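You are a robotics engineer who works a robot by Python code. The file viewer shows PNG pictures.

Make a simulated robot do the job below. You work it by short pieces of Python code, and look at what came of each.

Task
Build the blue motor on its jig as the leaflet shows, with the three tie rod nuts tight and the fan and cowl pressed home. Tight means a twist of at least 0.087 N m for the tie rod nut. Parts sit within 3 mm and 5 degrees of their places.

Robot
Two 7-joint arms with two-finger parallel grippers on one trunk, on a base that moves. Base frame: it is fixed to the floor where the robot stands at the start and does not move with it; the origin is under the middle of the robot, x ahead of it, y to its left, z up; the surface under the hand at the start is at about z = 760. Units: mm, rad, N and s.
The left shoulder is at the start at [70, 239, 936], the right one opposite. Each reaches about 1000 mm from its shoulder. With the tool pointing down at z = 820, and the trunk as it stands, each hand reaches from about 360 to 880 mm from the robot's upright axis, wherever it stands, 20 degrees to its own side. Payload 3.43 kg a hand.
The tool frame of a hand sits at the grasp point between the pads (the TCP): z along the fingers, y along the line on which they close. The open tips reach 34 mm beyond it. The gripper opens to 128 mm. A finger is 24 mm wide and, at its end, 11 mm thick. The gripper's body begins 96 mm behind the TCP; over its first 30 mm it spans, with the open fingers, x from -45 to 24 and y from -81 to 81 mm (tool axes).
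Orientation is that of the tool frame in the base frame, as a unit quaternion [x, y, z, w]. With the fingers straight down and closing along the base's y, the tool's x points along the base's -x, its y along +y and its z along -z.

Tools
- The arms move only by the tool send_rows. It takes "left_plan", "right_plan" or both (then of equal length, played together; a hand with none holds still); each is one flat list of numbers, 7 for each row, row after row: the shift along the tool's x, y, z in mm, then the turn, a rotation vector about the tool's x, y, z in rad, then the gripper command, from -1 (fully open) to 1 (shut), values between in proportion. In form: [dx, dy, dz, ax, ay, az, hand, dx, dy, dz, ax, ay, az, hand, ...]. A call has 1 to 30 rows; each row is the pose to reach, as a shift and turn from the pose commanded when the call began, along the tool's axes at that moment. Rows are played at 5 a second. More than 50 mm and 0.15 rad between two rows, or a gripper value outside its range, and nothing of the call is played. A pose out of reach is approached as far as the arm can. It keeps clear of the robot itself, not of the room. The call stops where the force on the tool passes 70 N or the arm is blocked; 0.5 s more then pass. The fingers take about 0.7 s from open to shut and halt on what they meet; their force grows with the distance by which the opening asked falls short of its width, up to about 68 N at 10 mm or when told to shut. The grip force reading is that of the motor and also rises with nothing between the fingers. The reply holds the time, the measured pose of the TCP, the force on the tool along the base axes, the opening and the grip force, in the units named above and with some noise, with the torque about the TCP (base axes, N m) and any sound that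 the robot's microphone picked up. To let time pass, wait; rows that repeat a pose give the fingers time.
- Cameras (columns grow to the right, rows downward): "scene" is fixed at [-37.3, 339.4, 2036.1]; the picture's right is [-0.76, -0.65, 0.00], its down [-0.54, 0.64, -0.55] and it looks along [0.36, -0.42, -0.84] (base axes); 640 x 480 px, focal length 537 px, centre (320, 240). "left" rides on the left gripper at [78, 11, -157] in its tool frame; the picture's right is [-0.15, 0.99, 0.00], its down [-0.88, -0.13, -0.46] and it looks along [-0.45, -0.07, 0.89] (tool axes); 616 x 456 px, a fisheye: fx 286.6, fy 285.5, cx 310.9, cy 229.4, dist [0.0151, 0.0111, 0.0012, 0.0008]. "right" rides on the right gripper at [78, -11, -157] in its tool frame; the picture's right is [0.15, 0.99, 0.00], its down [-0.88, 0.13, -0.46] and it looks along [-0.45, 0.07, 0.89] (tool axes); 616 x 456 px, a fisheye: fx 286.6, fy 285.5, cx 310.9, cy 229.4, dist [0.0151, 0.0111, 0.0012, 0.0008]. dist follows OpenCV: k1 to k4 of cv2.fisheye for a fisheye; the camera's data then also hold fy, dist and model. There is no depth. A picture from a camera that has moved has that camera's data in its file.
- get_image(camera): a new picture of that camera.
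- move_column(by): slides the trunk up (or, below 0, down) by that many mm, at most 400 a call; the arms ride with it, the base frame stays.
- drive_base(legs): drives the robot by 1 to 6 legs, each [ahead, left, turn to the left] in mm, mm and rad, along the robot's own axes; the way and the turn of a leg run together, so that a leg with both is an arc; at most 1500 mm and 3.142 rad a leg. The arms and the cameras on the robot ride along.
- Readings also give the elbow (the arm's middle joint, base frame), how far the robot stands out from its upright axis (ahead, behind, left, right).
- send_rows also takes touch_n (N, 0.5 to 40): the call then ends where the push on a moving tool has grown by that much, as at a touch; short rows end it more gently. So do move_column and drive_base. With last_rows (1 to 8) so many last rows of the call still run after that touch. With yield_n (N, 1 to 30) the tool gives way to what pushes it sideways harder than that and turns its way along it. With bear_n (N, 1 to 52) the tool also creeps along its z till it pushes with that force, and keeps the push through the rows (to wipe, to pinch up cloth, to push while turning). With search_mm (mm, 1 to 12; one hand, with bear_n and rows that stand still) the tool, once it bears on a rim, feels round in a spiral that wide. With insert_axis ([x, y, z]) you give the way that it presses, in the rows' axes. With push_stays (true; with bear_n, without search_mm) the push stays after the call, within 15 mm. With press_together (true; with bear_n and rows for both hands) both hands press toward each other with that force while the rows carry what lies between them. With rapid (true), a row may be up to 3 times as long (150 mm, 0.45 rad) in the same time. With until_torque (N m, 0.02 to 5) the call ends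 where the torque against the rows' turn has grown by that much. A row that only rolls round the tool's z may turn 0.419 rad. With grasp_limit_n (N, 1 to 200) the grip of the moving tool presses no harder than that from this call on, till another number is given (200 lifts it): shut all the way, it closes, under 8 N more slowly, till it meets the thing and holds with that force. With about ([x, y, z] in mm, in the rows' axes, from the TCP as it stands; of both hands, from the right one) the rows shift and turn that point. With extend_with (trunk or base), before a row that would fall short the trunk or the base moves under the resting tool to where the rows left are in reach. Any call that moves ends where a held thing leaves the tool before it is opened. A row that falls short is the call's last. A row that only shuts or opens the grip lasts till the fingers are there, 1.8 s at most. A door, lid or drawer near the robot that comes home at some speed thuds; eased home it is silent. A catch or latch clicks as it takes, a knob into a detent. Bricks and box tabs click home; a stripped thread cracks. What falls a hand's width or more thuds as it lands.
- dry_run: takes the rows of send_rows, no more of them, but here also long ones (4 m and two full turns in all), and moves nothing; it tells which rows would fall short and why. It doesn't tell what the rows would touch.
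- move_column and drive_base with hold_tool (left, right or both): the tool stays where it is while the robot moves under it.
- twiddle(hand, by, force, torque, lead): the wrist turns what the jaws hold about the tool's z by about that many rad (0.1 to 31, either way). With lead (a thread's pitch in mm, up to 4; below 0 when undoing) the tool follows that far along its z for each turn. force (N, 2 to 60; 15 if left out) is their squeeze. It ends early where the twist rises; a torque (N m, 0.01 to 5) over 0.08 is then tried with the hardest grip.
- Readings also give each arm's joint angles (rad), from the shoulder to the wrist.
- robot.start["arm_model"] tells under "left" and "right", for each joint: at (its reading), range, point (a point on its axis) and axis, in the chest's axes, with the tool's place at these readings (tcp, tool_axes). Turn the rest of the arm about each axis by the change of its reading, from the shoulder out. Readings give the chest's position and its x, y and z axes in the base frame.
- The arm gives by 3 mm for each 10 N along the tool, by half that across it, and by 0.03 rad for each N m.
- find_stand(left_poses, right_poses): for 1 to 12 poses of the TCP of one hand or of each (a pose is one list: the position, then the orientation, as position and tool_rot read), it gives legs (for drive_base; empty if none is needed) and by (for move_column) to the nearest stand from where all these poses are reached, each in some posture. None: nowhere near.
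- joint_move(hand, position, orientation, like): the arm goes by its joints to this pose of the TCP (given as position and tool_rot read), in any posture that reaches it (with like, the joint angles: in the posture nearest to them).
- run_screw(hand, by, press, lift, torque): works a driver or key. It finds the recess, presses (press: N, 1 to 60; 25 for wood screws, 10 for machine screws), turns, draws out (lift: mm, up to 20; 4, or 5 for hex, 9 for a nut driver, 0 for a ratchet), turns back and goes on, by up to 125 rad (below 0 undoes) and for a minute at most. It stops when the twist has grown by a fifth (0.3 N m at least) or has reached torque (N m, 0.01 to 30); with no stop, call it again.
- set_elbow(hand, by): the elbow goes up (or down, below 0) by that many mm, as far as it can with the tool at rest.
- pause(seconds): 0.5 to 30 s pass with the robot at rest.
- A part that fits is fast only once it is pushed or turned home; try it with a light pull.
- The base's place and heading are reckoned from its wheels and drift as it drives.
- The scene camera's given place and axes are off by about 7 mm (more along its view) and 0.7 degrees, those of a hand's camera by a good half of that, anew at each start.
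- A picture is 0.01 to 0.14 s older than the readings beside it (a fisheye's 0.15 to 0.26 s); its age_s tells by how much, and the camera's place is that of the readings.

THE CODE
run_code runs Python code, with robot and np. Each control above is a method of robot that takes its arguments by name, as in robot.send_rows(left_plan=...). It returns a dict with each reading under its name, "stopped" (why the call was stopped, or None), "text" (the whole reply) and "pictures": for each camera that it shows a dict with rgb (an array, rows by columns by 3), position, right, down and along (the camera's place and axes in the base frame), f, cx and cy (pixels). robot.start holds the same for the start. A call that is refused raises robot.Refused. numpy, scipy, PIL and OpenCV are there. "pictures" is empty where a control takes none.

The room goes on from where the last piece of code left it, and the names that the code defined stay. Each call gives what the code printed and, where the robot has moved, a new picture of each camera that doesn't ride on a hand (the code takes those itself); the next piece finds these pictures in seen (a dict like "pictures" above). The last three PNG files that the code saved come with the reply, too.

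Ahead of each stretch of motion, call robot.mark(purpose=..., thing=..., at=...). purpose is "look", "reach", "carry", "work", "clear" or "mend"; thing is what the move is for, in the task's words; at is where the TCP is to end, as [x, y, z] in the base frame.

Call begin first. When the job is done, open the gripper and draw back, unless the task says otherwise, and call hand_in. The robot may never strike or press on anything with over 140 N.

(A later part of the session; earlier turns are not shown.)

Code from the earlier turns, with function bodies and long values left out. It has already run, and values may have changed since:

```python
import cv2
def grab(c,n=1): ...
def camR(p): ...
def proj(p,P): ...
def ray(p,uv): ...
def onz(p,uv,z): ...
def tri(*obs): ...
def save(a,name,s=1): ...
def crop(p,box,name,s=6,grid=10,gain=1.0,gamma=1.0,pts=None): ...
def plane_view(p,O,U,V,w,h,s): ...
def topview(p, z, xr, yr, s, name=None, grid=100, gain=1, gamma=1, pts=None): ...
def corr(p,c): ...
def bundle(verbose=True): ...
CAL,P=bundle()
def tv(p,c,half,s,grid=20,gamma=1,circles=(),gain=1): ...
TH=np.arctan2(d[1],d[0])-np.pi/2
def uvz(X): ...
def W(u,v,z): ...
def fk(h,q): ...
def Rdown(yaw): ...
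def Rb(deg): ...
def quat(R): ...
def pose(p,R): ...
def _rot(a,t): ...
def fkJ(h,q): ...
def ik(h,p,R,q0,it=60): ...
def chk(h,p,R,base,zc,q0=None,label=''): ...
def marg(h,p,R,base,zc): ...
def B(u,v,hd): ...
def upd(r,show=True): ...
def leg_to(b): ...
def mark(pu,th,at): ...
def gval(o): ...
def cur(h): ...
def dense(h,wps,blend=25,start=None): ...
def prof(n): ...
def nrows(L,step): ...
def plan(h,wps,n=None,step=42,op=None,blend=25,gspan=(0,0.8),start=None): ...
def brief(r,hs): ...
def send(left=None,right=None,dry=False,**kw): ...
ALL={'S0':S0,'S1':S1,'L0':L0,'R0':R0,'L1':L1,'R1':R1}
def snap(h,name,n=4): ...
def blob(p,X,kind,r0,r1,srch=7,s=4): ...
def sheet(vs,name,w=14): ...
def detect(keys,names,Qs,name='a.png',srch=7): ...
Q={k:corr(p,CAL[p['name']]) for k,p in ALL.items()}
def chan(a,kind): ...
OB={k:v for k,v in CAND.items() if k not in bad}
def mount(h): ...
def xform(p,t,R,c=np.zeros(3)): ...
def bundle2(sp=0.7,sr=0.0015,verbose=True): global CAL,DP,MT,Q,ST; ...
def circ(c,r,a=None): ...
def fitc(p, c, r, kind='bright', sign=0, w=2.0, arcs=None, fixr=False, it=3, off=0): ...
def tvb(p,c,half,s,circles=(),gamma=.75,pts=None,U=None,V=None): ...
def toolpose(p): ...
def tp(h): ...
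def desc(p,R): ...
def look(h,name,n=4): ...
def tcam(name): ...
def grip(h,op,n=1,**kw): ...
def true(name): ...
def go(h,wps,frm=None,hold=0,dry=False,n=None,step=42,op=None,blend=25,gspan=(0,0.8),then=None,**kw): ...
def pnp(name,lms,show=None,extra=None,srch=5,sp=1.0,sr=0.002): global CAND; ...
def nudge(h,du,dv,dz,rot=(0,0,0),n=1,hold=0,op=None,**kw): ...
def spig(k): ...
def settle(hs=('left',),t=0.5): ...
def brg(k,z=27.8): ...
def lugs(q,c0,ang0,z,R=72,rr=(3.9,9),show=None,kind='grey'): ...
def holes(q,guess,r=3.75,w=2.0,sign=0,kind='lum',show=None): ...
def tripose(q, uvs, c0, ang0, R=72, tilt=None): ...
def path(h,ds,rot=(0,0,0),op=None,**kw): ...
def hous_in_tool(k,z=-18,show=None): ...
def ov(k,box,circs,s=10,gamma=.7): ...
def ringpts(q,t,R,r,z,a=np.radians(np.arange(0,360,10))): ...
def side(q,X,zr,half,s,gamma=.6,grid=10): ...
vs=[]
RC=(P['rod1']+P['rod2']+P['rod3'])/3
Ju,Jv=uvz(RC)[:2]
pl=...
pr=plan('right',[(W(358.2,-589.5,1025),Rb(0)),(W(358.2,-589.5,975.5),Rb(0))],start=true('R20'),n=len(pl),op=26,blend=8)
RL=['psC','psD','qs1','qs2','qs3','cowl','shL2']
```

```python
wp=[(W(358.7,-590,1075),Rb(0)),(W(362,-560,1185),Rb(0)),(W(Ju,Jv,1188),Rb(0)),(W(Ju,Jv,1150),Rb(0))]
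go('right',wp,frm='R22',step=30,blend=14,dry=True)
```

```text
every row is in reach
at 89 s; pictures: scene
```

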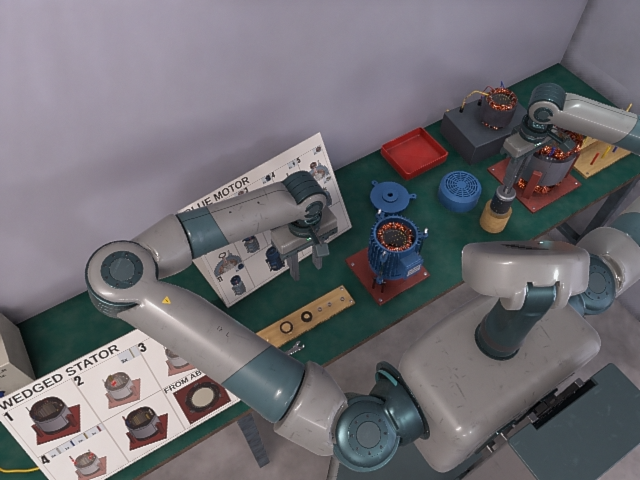

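```python
mark('carry','rotor',W(Ju,Jv,992))
go('right',wp,frm='R22',step=30,blend=14,hold=1)
LL=['psA','psB','bs1','bs2','bs3','bs4','nut1','nut2','nut3','wr','brg2','shH','cowl','shL2']
look('right','R23',6);look('left','L23',6);pnp('L23',LL,sp=1.5,sr=0.003);snap('scene','S23',6);Q['S23']=corr(S23,CAL['scene'])
save(R23['rgb'],'a.png',2);crop(L23,(0,130,200,330),'b.png',s=5,gamma=.7)
```

```text
t 94.7 stopped: None
  right uvz [ 389.8 -239.7 1148.2] yaw -0.30 tilt(u,v mrad) [ 0.6 -4. ] F [ -0.2  -0.1 -12.8] T [-0.02 -0.04  0.01] open 13.3 grip 67.9 q [ 2.23  0.66 -1.75  2.1   2.13 -1.53  1.39] elb [ 296. -565. 1384.]
   right joints allow a turn about the tool's z of : [2.094, -4.538]
R23 tool by cam [ 390.8 -240.9 1149. ] yaw -0.32 tilt [ 1.1 -3. ]
L23 tool by cam [ 384.    19.8 1035. ] yaw -0.13 tilt [ 0.1 -0.1]
L23 true [ 382.9   20.2 1035.3] yaw -0.14 tilt [ 1.1 -1.3] {'psA': [-0.3, 0.4], 'psB': [0.9, -0.6], 'bs1': [-0.2, -0.1], 'bs2': [0.1, 0.1], 'bs3': [0.1, -0.2], 'bs4': [-0.1, -0.1], 'nut1': [0.4, -0.2], 'nut2': [-0.1, -0.3], 'nut3': [-0.4, 0.1], 'wr': [-0.0, 0.1], 'brg2': [0.0, 0.2], 'shH': [-0.0, 0.3], 'shL2': [0.1, 0.1]}
at 95 s; pictures: scene, a.png, b.png
```

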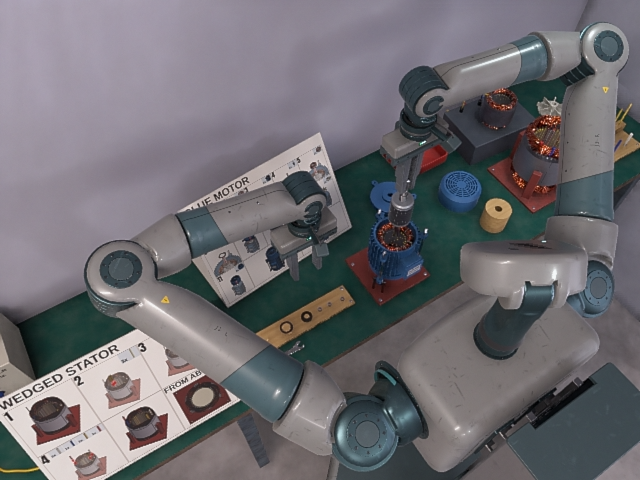

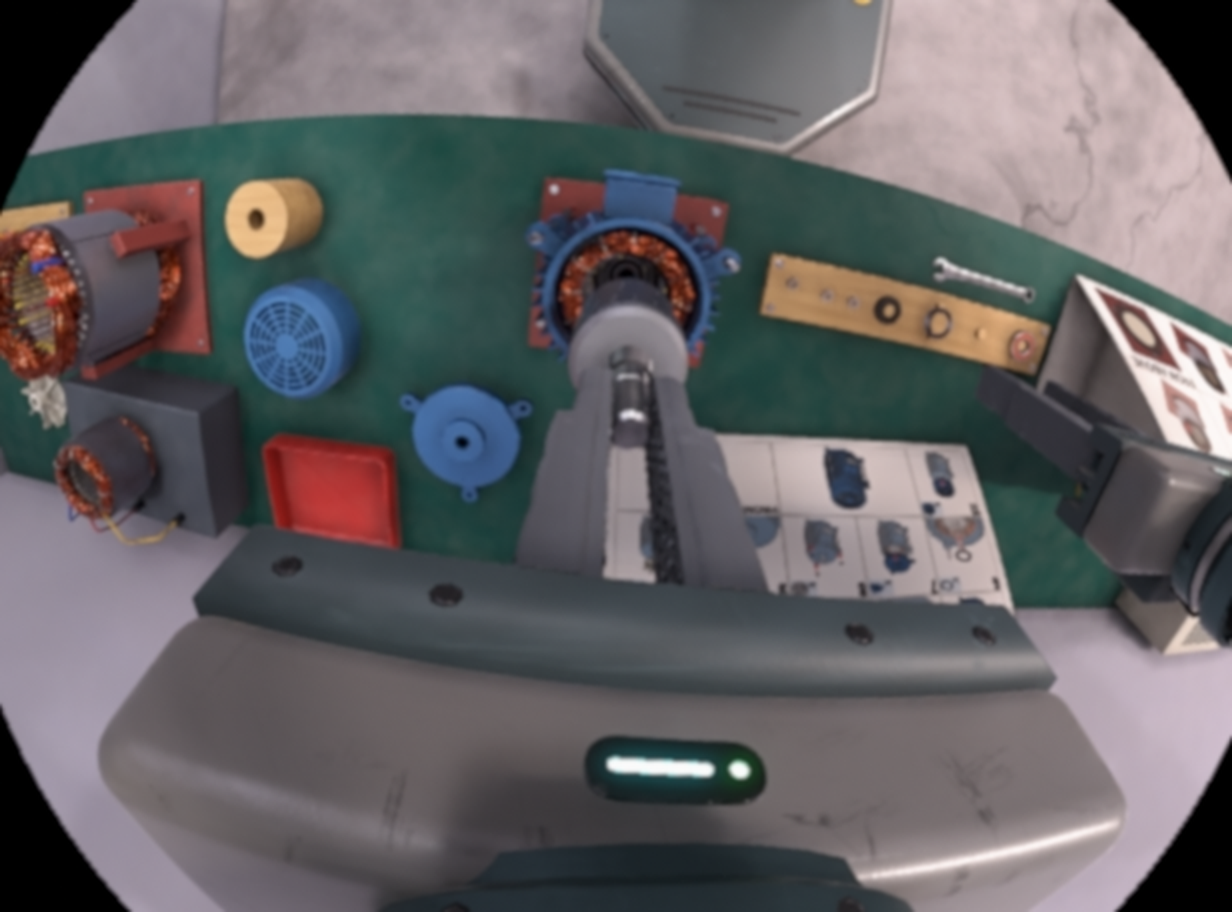

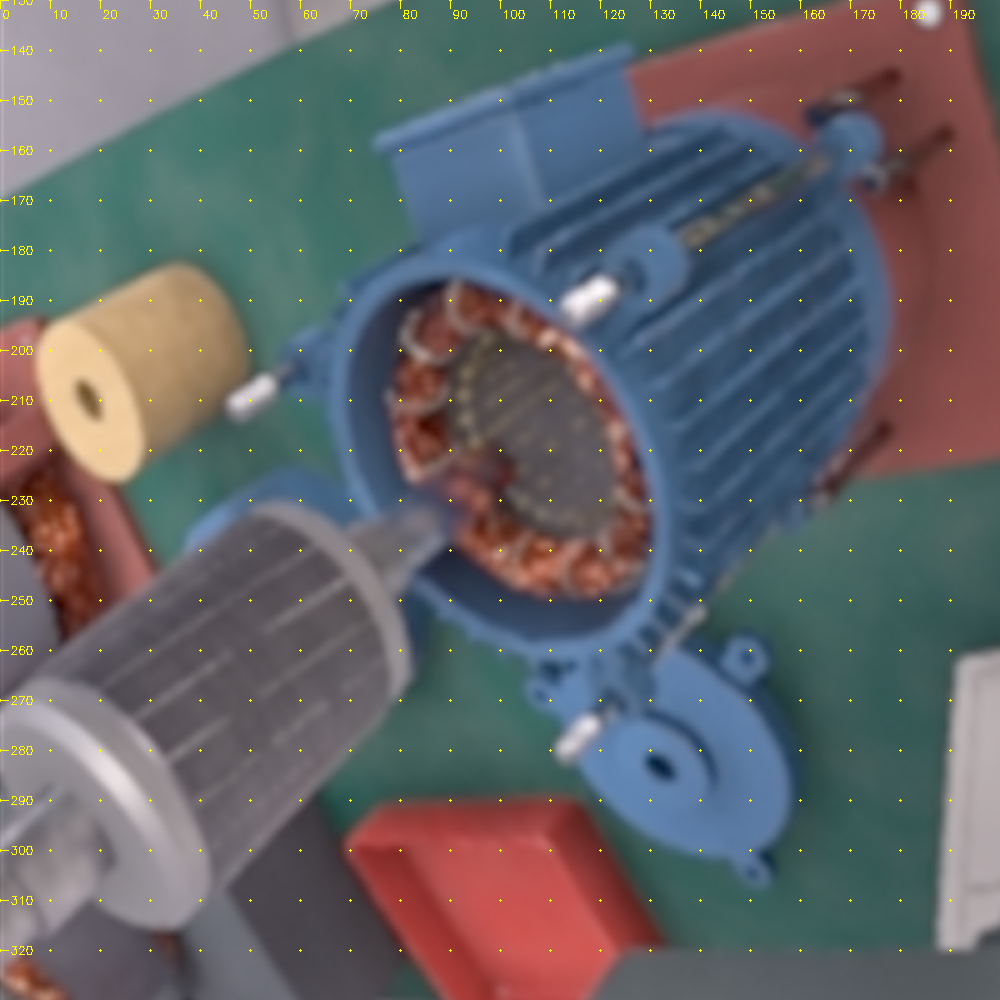

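```python
RJ=['psB','psD','qs1','qs2','cowl','shL1','shL2','shL3','shH','bs1','bs2','nut1','nut2','nut3','wr','brg2']
pnp('R23',RJ,sp=1.5,sr=0.003)
t,R=true('R23')
def rotor_meas(k,kr):
    t,R=true(kr); q=Q[k]; X=W(Ju,Jv,0); d=X-q['position']; d[2]=0; D=np.linalg.norm(d); d/=D; U=np.array([d[1],-d[0],0]); print('U',uvz(U*100))
    a=side(q,X,(t[2]-235,t[2]-50),45,6,gamma=.7)
    for x in (-25.5,25.5):
        for Y in range(0,a.shape[0],20): cv2.circle(a,(int((45+x)*6),Y),1,(0,255,0),-1)
    return a
save(np.hstack([rotor_meas('L23','R23'),rotor_meas('S23','R23')]),'a.png')
for k in ('R22','R23'):
    c,r,e,E=fitc(tcam(k),[0,0,78],24.5,'lum',-1,w=2,arcs=[(-110,110)]); c2,r2,e,E=fitc(tcam(k),[0,0,5.5],7,'lum',0,w=1.5,arcs=[(130,230)],fixr=True); print(k,c,r,c2)
save(np.hstack([crop(ALL[k],(270,115,360,240),None,s=8,gamma=.7) for k in ('R22','R23')]),'b.png')
```

```text
R23 true [ 389.6 -239.7 1148. ] yaw -0.32 tilt [-1.2 -4.5] {'psB': [0.4, -0.2], 'psD': [-0.2, -0.5], 'qs1': [0.1, 0.1], 'qs2': [-0.3, 0.2], 'cowl': [-0.1, -0.1], 'shL1': [0.2, 0.0], 'shL2': [0.3, -0.0], 'shH': [0.2, 0.0], 'bs1': [-0.1, -0.2], 'bs2': [0.2, 0.2], 'nut1': [-0.0, -0.1], 'nut2': [-0.3, 0.2], 'nut3': [-0.3, 0.0], 'wr': [-0.2, 0.1], 'brg2': [0.0, 0.1]}
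U [-95.4 -29.8   0. ]
U [-72.2 -69.2   0. ]
R22 [ 0.599  0.033 78.   ] 25.701172940970533 [-0.776 -0.98   5.5  ]
R23 [ 0.481 -0.144 78.   ] 25.952923580856687 [ 1.873 -0.911  5.5  ]
at 95 s; pictures: a.png, b.png
```

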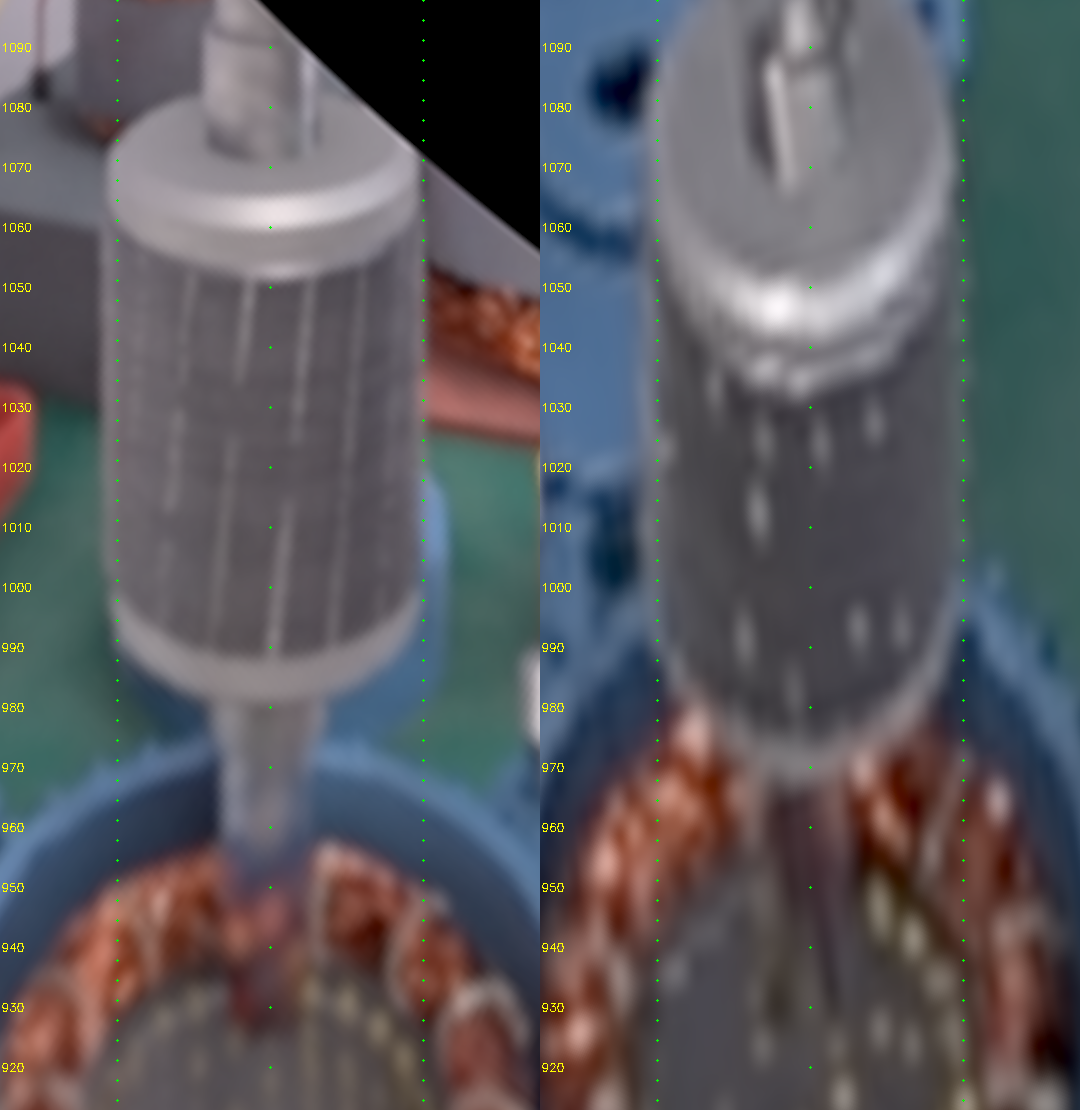

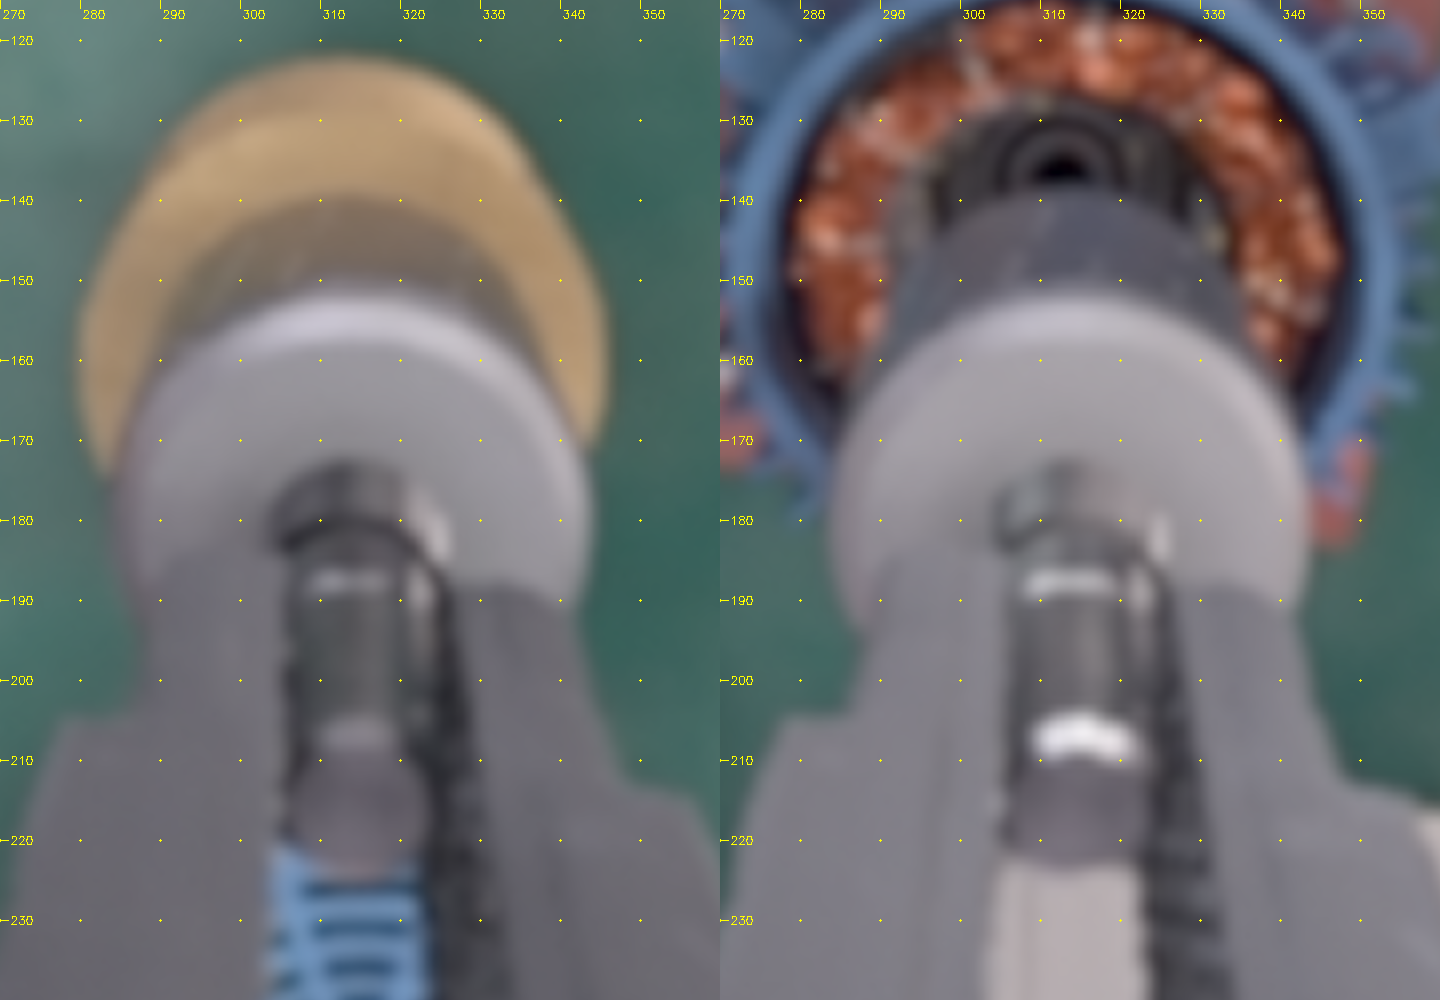

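```python
dz=[-4,-14,-28,-42,-56,-68,-76,-82,-86,-90,-94,-99,-104,-108,-111,-114,-117,-122,-128,-134,-139,-143,-147,-150,-153,-156,-159,-162,-165]
path('right',[(-0.75,-0.35,z) for z in dz],touch_n=9)
look('right','R24',4);pnp('R24',RJ,sp=1.5,sr=0.003);look('left','L24',4)
save(R24['rgb'],'a.png',2);crop(L24,(0,130,200,330),'b.png',s=5,gamma=.7)
```

```text
t 99.8 stopped: stopped in row 14 (right hand): the force on the tool changed by as much as was asked; the commanded pose now lies on the row's line, as far along as the tool got
  right uvz [ 389.8 -239.8 1049.7] yaw -0.41 tilt(u,v mrad) [ 8.8 -4.7] F [  1.8  -0.5 -13.2] T [ 0.02 -0.29  0.  ] open 13.3 grip 68.2 q [ 2.1   0.66 -1.85  2.23  1.92 -1.38  1.49] elb [ 320. -568. 1342.]
   right joints allow a turn about the tool's z of : [1.92, -4.538]
   stopped in row 14 (right hand) : the force on the tool changed by as much as was asked; the commanded pose now lies on the row's line, as far along as the tool got
R24 tool by cam [ 388.7 -240.6 1049.5] yaw -0.35 tilt [ 9.1 -2.7]
R24 true [ 388.2 -240.2 1047.9] yaw -0.36 tilt [ 5.2 -3.4] {'psB': [0.3, 0.1], 'psD': [-0.2, -0.4], 'qs1': [-0.2, 0.4], 'qs2': [0.1, -0.6], 'cowl': [-0.0, 0.1], 'shL1': [0.1, 0.3], 'shL2': [0.3, -0.1], 'shL3': [0.0, -0.3], 'shH': [0.0, 0.1], 'bs1': [0.1, -0.1], 'bs2': [-0.0, 0.0], 'nut1': [-0.2, 0.0], 'nut2': [-0.3, -0.2], 'nut3': [0.1, 0.2], 'wr': [-0.1, 0.1], 'brg2': [0.0, 0.1]}
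L24 tool by cam [ 383.9   19.7 1035. ] yaw -0.14 tilt [ 0.3 -0.2]
at 100 s; pictures: scene, a.png, b.png
```

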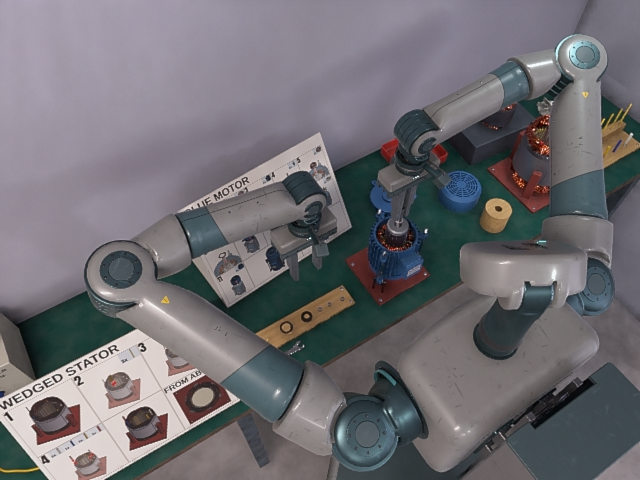

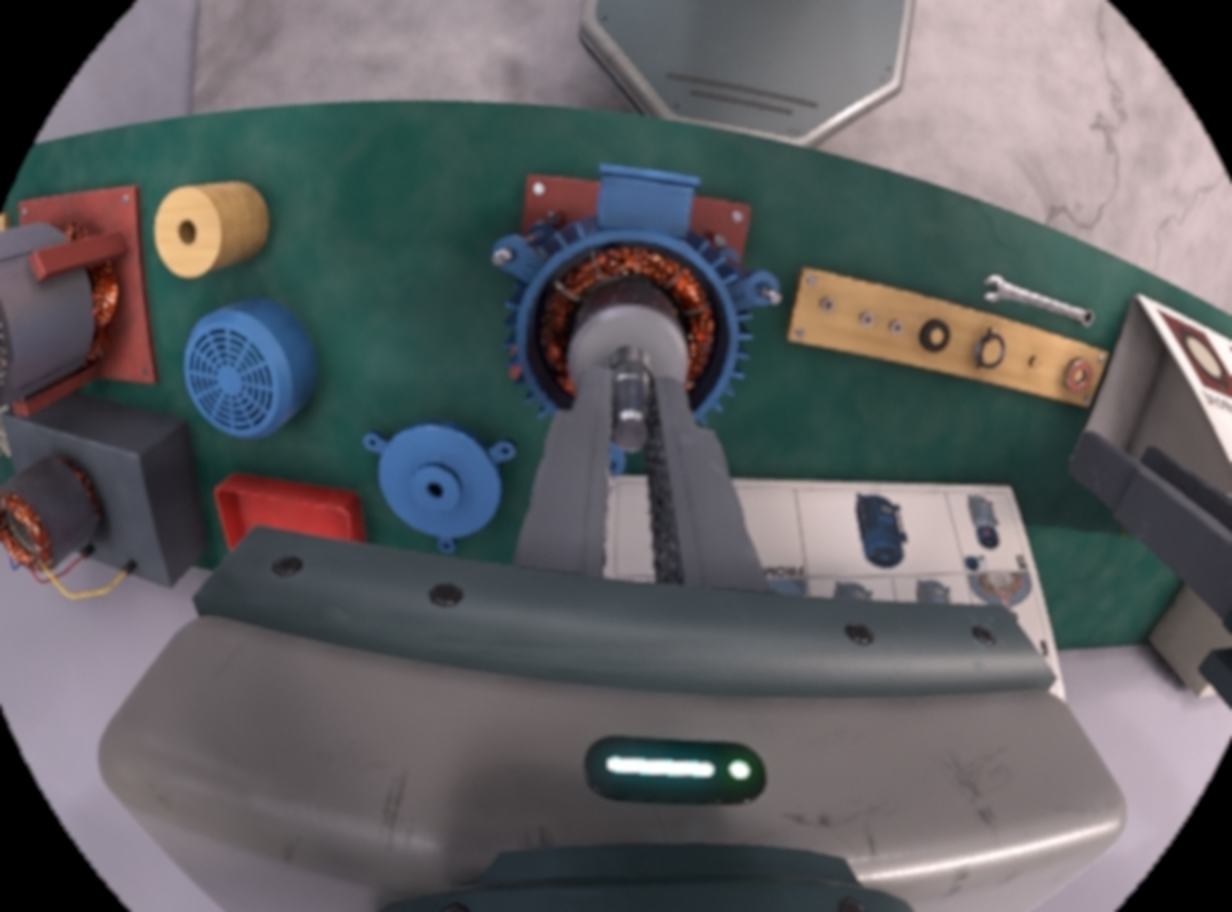

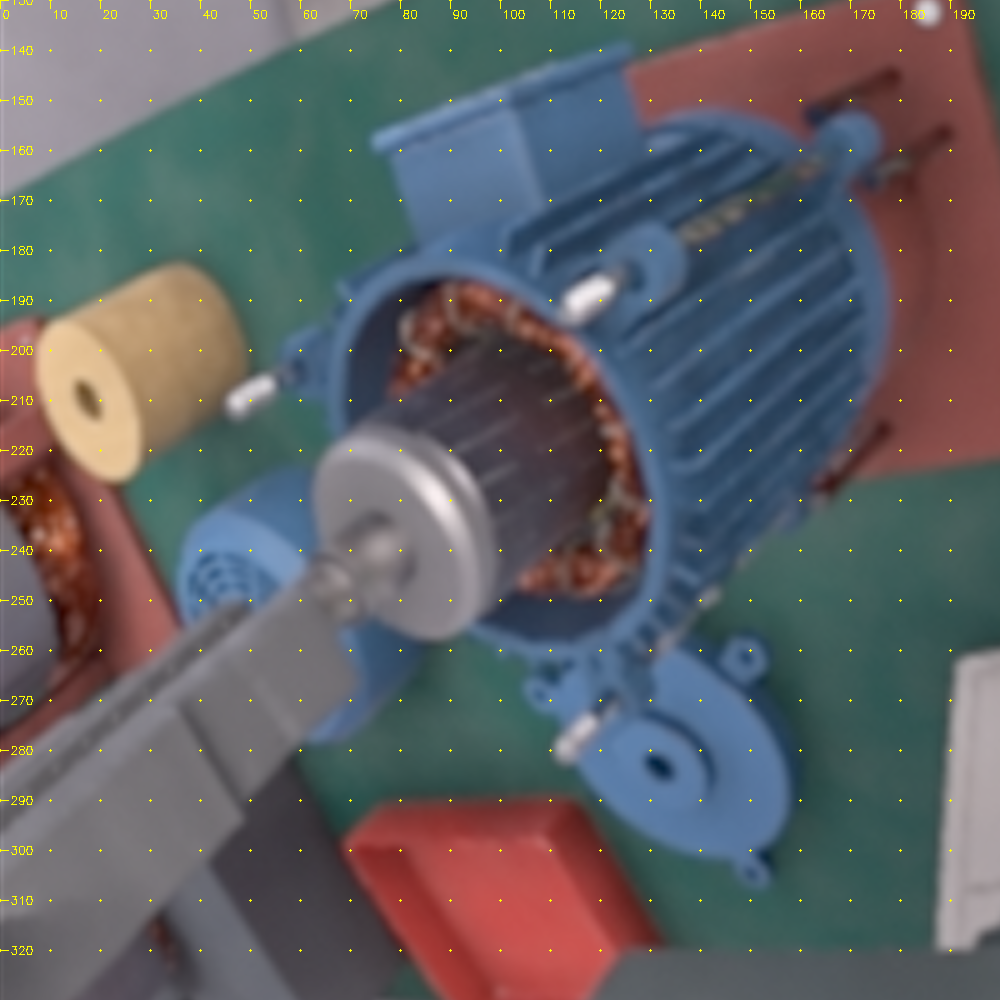

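```python
settle(('right',))
look('right','R24',6);pnp('R24',RJ,sp=1.5,sr=0.003);look('left','L24',6);pnp('L24',LL,sp=1.5,sr=0.003)
for k in ('R23','R24','L24','L20'):
    c,r,e,E=fitc(Q[k],W(Ju,Jv,932.3),50,'lum',1,w=2.5,arcs=[(60,300)] if k[0]=='R' else None,off=TH); print(k,'rim',uvz(c),round(r,2),round(e,2))
c,r,e,E=fitc(tcam('R24'),[0,0,78],24.5,'lum',-1,w=2,arcs=[(-110,110)]);print(c,r)
save(rotor_meas('L24','R24'),'a.png')
save(np.hstack([crop(ALL[k],(270,115,360,240),None,s=8,gamma=.6) for k in ('R23','R24')]),'b.png')
```

```text
t 100.3 stopped: None
  right uvz [ 389.5 -239.7 1049.8] yaw -0.30 tilt(u,v mrad) [12.8 -4.1] F [  2.3   0.1 -12.7] T [-0.01 -0.43 -0.02] open 13.3 grip 68.3 q [ 2.1   0.66 -1.84  2.24  1.92 -1.38  1.49] elb [ 320. -568. 1342.]
   left_mean force : [-0.09, 0.13, 0.33]
   right_mean force : [2.13, -0.67, -13.06]
R24 tool by cam [ 388.1 -241.4 1049.7] yaw -0.34 tilt [11.4 -2.9]
R24 true [ 387.6 -239.9 1049. ] yaw -0.34 tilt [ 8.2 -3.8] {'psB': [0.2, -0.1], 'psD': [-0.1, -0.2], 'qs1': [-0.1, 0.2], 'qs2': [-0.6, -0.2], 'cowl': [0.1, -0.1], 'shL1': [0.2, 0.2], 'shL2': [0.4, -0.1], 'shL3': [0.2, -0.5], 'shH': [0.2, 0.5], 'bs1': [-0.0, 0.1], 'bs2': [-0.0, -0.0], 'nut1': [-0.2, -0.1], 'nut2': [-0.2, -0.0], 'nut3': [-0.1, 0.2], 'wr': [0.0, 0.2], 'brg2': [0.0, -0.0]}
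L24 tool by cam [ 384.2   19.8 1035. ] yaw -0.13 tilt [ 0.1 -0.1]
L24 true [ 383.2   19.8 1035.2] yaw -0.13 tilt [ 1.4 -0. ] {'psA': [-0.3, 0.1], 'psB': [0.9, -0.6], 'bs1': [-0.4, 0.1], 'bs2': [0.1, -0.0], 'bs3': [0.2, 0.4], 'bs4': [-0.2, -0.2], 'nut1': [0.2, -0.2], 'nut2': [-0.1, -0.2], 'nut3': [-0.1, -0.3], 'wr': [-0.0, 0.1], 'brg2': [-0.0, 0.2], 'shH': [-0.2, 0.3], 'cowl': [1.3, 0.2], 'shL2': [-0.0, 0.2]}
R23 rim [ 389.7 -241.1  932.3] 50.29 0.13
R24 rim [ 388.5 -240.6  932.3] 50.42 0.15
L24 rim [ 389.6 -242.2  932.3] 50.08 0.27
L20 rim [ 387.8 -240.8  932.3] 49.91 0.24
[ 0.203 -0.085 78.   ] 26.3097899303978
U [-95.5 -29.8   0. ]
at 100 s; pictures: scene, a.png, b.png
```

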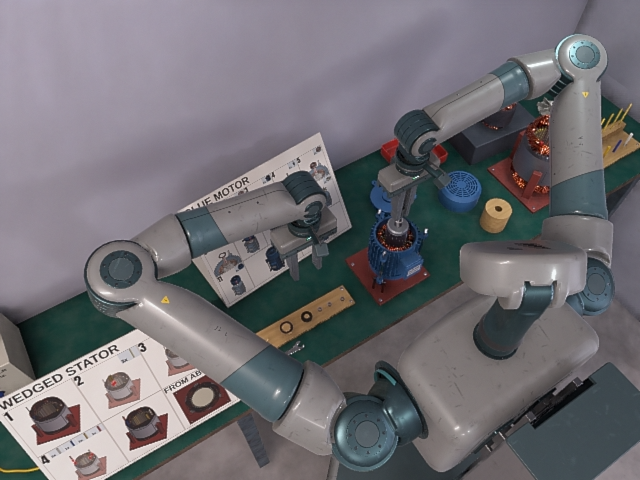

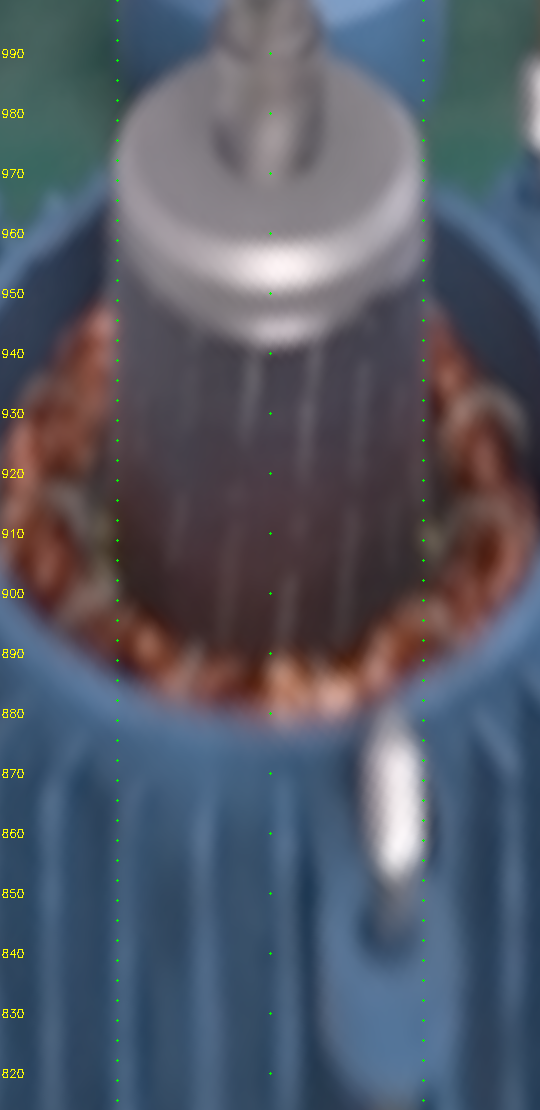

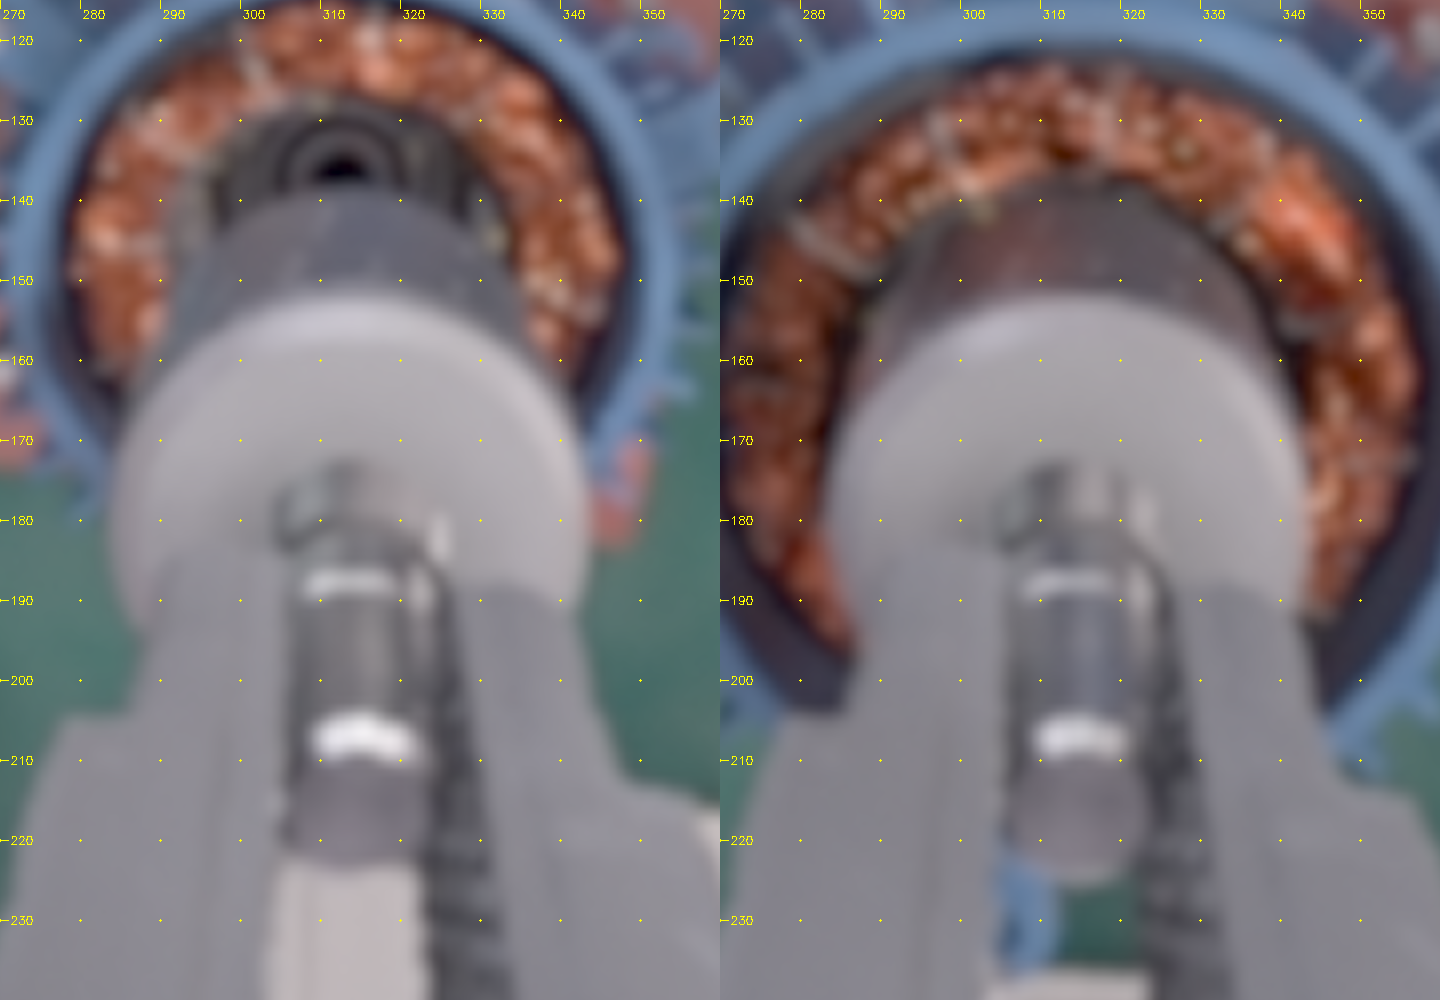

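```python
dz=[0,-2,-4,-7,-10,-12,-14,-16,-19,-24,-30,-36,-40,-43,-46,-49,-52,-55,-58,-61,-64,-67]
path('right',[(1.2,-0.6,z) for z in dz],rot=(0.003,-0.008,0),touch_n=10)
look('right','R25',4);pnp('R25',RJ,sp=1.5,sr=0.003);look('left','L25',4)
crop(L25,(0,130,200,330),'b.png',s=5,gamma=.7)
```

```text
t 105.3 stopped: stopped in row 22 (right hand): the force on the tool changed by as much as was asked; the commanded pose now lies on the row's line, as far along as the tool got
  right uvz [ 389.7 -241.1  991.4] yaw -0.41 tilt(u,v mrad) [12.8 -4.1] F [  2.4  -1.3 -12.2] T [-0.03 -0.1   0.02] open 13.3 grip 68.6 q [ 2.    0.66 -1.9   2.28  1.78 -1.32  1.55] elb [ 334. -569. 1308.]
   right joints allow a turn about the tool's z of : [1.745, -4.538]
   stopped in row 22 (right hand) : the force on the tool changed by as much as was asked; the commanded pose now lies on the row's line, as far along as the tool got
R25 tool by cam [ 388.5 -241.9  992.8] yaw -0.34 tilt [12.4 -1.8]
R25 true [ 387.9 -240.2  991.1] yaw -0.34 tilt [11.  -3.3] {'psB': [0.1, -0.1], 'psD': [-0.1, -0.2], 'qs1': [0.1, 0.1], 'qs2': [-0.3, -0.1], 'cowl': [-0.1, 0.0], 'shL1': [0.2, 0.3], 'shL2': [0.3, -0.2], 'shH': [0.1, -0.1], 'bs1': [0.0, 0.1], 'bs2': [-0.1, 0.1], 'nut1': [0.1, -0.1], 'nut2': [-0.1, -0.2], 'nut3': [-0.1, 0.1], 'wr': [-0.1, 0.1], 'brg2': [-0.1, 0.1]}
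L25 tool by cam [ 384.2   19.6 1034.9] yaw -0.13 tilt [-0.2 -0. ]
at 105 s; pictures: scene, b.png
```

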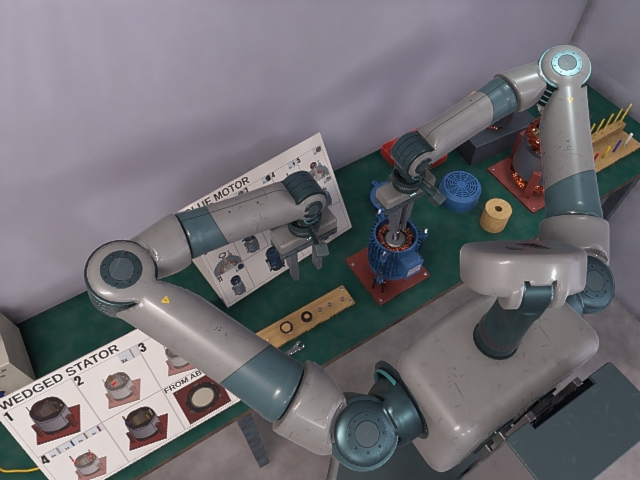

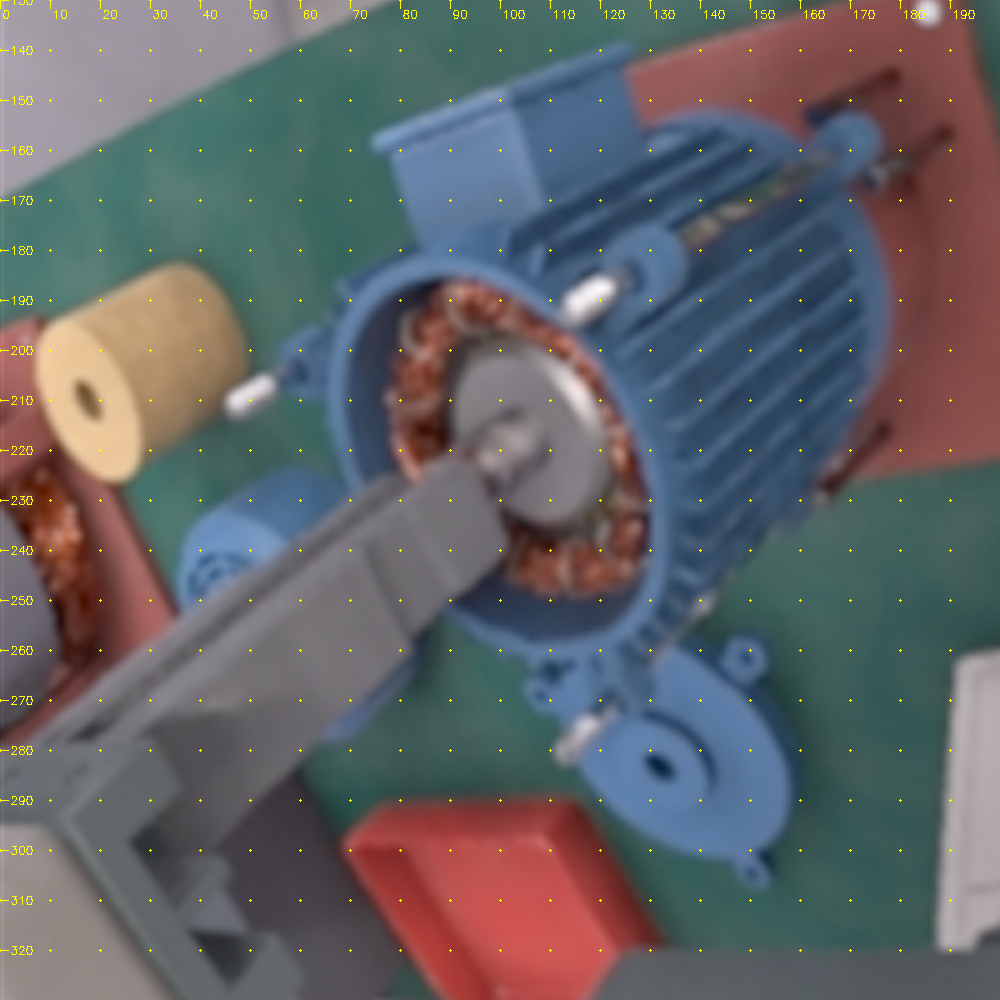

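```python
X1,e=tri((Q['L2'],(418.5,72)),(Q['L3'],(454,58)),(Q['L21'],(459,71)));print(uvz(X1),e)
X2,e=tri((Q['L21'],(575,239)),(Q['S1'],(192.5,299.5)),(Q['L1'],(450,34)));print(uvz(X2),e)
pnp('R7',RL); t,R=true('L7')
a=plane_view(Q['R7'],t+R@np.array([120,0,-260]),-R[:,0],R[:,2],220,310,3); a=np.ascontiguousarray((255*(np.clip(a,0,255)/255)**.6).astype(np.uint8))
for x in (-45,-60,0,24):
    for Y in range(0,930,15): cv2.circle(a,(int((120-x)*3),Y),1,(0,255,0),-1)
t,R=true('L23')
b=plane_view(Q['R23'],t+R@np.array([120,0,-260]),-R[:,0],R[:,2],220,310,3); b=np.ascontiguousarray((255*(np.clip(b,0,255)/255)**.6).astype(np.uint8))
for x in (-45,-60,0,24):
    for Y in range(0,930,15): cv2.circle(b,(int((120-x)*3),Y),1,(0,255,0),-1)
save(np.hstack([a,b]),'a.png')
```

```text
[284.1 263.5 762.7] [array([ 0.1, -1. ]), array([ 0.8, -0.8]), array([-0.5,  1. ])]
[ 436.7  264.7 1022.8] [array([-0.8,  3.3]), array([-0.3,  1.1]), array([-0.4, -0.8])]
R7 true [ 354.5 -585.8 1081.1] yaw 0.16 tilt [2.8 0.9] {'psC': [-0.0, 0.1], 'psD': [0.0, 0.0], 'qs1': [-0.0, -0.2], 'qs2': [0.1, -0.1], 'qs3': [-0.0, 0.0], 'cowl': [-0.1, 0.1], 'shL2': [0.1, -0.1]}
at 105 s; pictures: a.png
```

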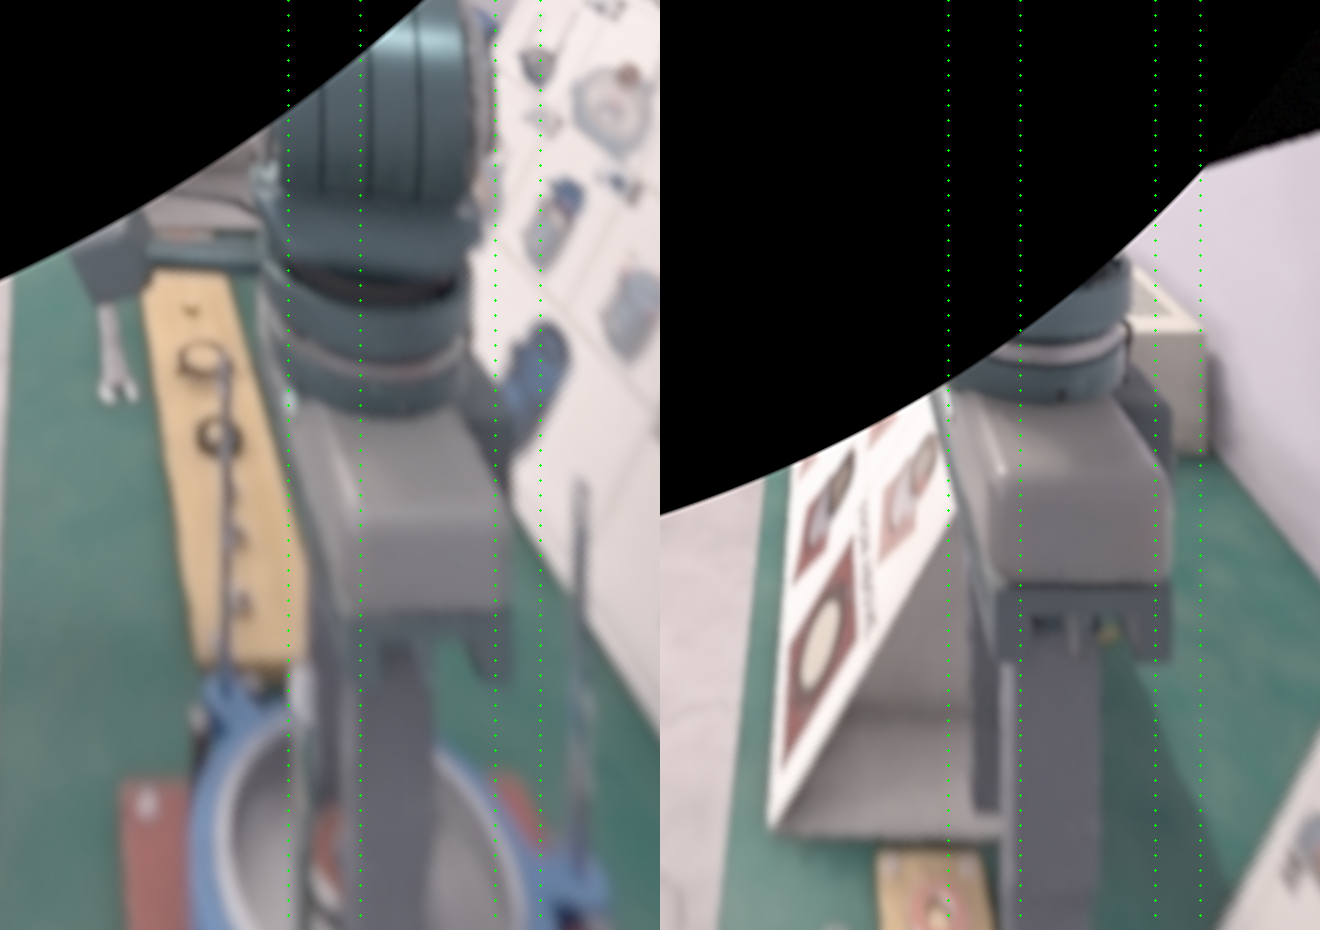

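```python
mark('clear','rotor',W(430,-480,1020))
path('right',[(0,0,-2,0),(0,0,-2,30),(0,0,0,30)])
pl=plan('left',[(W(383,165,960),Rb(88)),(W(383,200,900),Rb(90)),(W(383,201.5,850),Rb(90))],start=true('L24'),op=46,step=44,blend=12)
pr=plan('right',[(W(388,-241,1050),Rb(0)),(W(400,-330,1055),Rb(0)),(W(430,-480,1020),Rb(0))],start=tp('right'),n=len(pl),op=128,blend=14,gspan=(0.45,1))
print(len(pl)); send(pl,pr,dry=True)
```

```text
t 106.6 stopped: None
  right uvz [ 388.5 -239.9  992.2] yaw -0.41 tilt(u,v mrad) [10.5 -2.4] F [ 0.6 -0.3 -0.4] T [-0.02  0.02 -0.02] open 30.4 grip 0.0 q [ 2.    0.66 -1.9   2.27  1.78 -1.32  1.55] elb [ 337. -564. 1308.]
   right joints allow a turn about the tool's z of : [1.745, -4.538]
17
every row is in reach
at 107 s; pictures: scene
```

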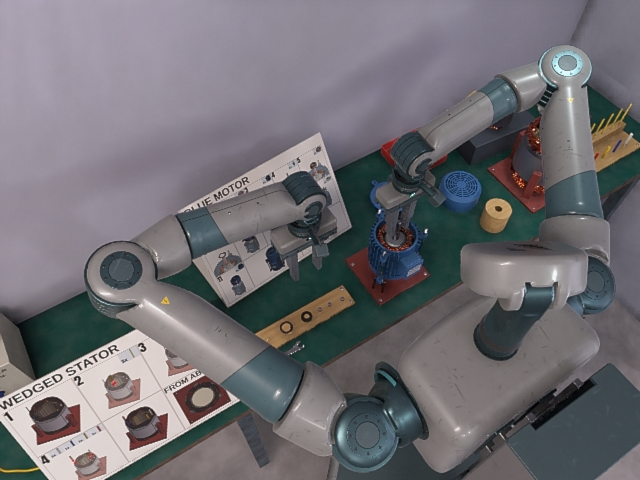

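```python
mark('reach','bearing',W(383,202,805.5))
send(np.vstack([pl,pl[-1:]]),np.vstack([pr,pr[-1:]]))
look('left','L26',4);pnp('L26',['bs3','bs4','wr','brg2'],sp=1.2,sr=0.002,show='c.png');save(L26['rgb'],'a.png',2)
look('right','R26',6);pnp('R26',['psC','psD','qs1','qs2','cowl','shL1','shL2','shL3','shH','wr'],sp=1.5,sr=0.003);save(R26['rgb'],'b.png',2)
```

```text
t 110.7 stopped: None
  left uvz [381.5 201.7 848.8] yaw 89.89 tilt(u,v mrad) [-1.2 -1.6] F [-0.6 -0.1 -0.2] T [ 0.03 -0.04  0.03] open 46.1 grip 0.0 q [ 1.8   0.99 -2.13  2.29  1.42 -1.21  2.85] elb [ 257.  494. 1210.]
  right uvz [ 429.8 -483.  1019.4] yaw 0.06 tilt(u,v mrad) [-5.9 -0.9] F [-0.   0.4  0.2] T [ 0.02 -0.    0.  ] open 127.9 grip 0.1 q [ 2.07  1.18 -1.94  2.06  1.78 -1.57  0.85] elb [ 178. -713. 1251.]
   left joints allow a turn about the tool's z of : [5.76, -0.175]
   right joints allow a turn about the tool's z of : [2.094, -3.84]
L26 tool by cam [383.4 202.3 851. ] yaw 89.89 tilt [-2.2  0.8]
L26 true [381.8 200.7 849.9] yaw 89.95 tilt [-3.3 -0.5] {'bs3': [0.2, -0.1], 'bs4': [0.2, -0.2], 'wr': [-0.0, -0.0], 'brg2': [-0.3, 0.2]}
R26 tool by cam [ 429.5 -483.2 1018. ] yaw 0.12 tilt [-6.9  2.8]
R26 true [ 428.9 -481.9 1019.3] yaw 0.16 tilt [-8.9  3.9] {'psC': [0.3, -0.3], 'psD': [-0.1, 0.3], 'qs1': [-0.1, 0.2], 'qs2': [-0.3, -0.5], 'cowl': [-0.1, 0.1], 'shL1': [0.7, 0.5], 'shL2': [0.1, -0.0], 'shL3': [-1.0, -0.4], 'shH': [0.2, -0.0]}
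at 111 s; pictures: scene, c.png, a.png, b.png
```

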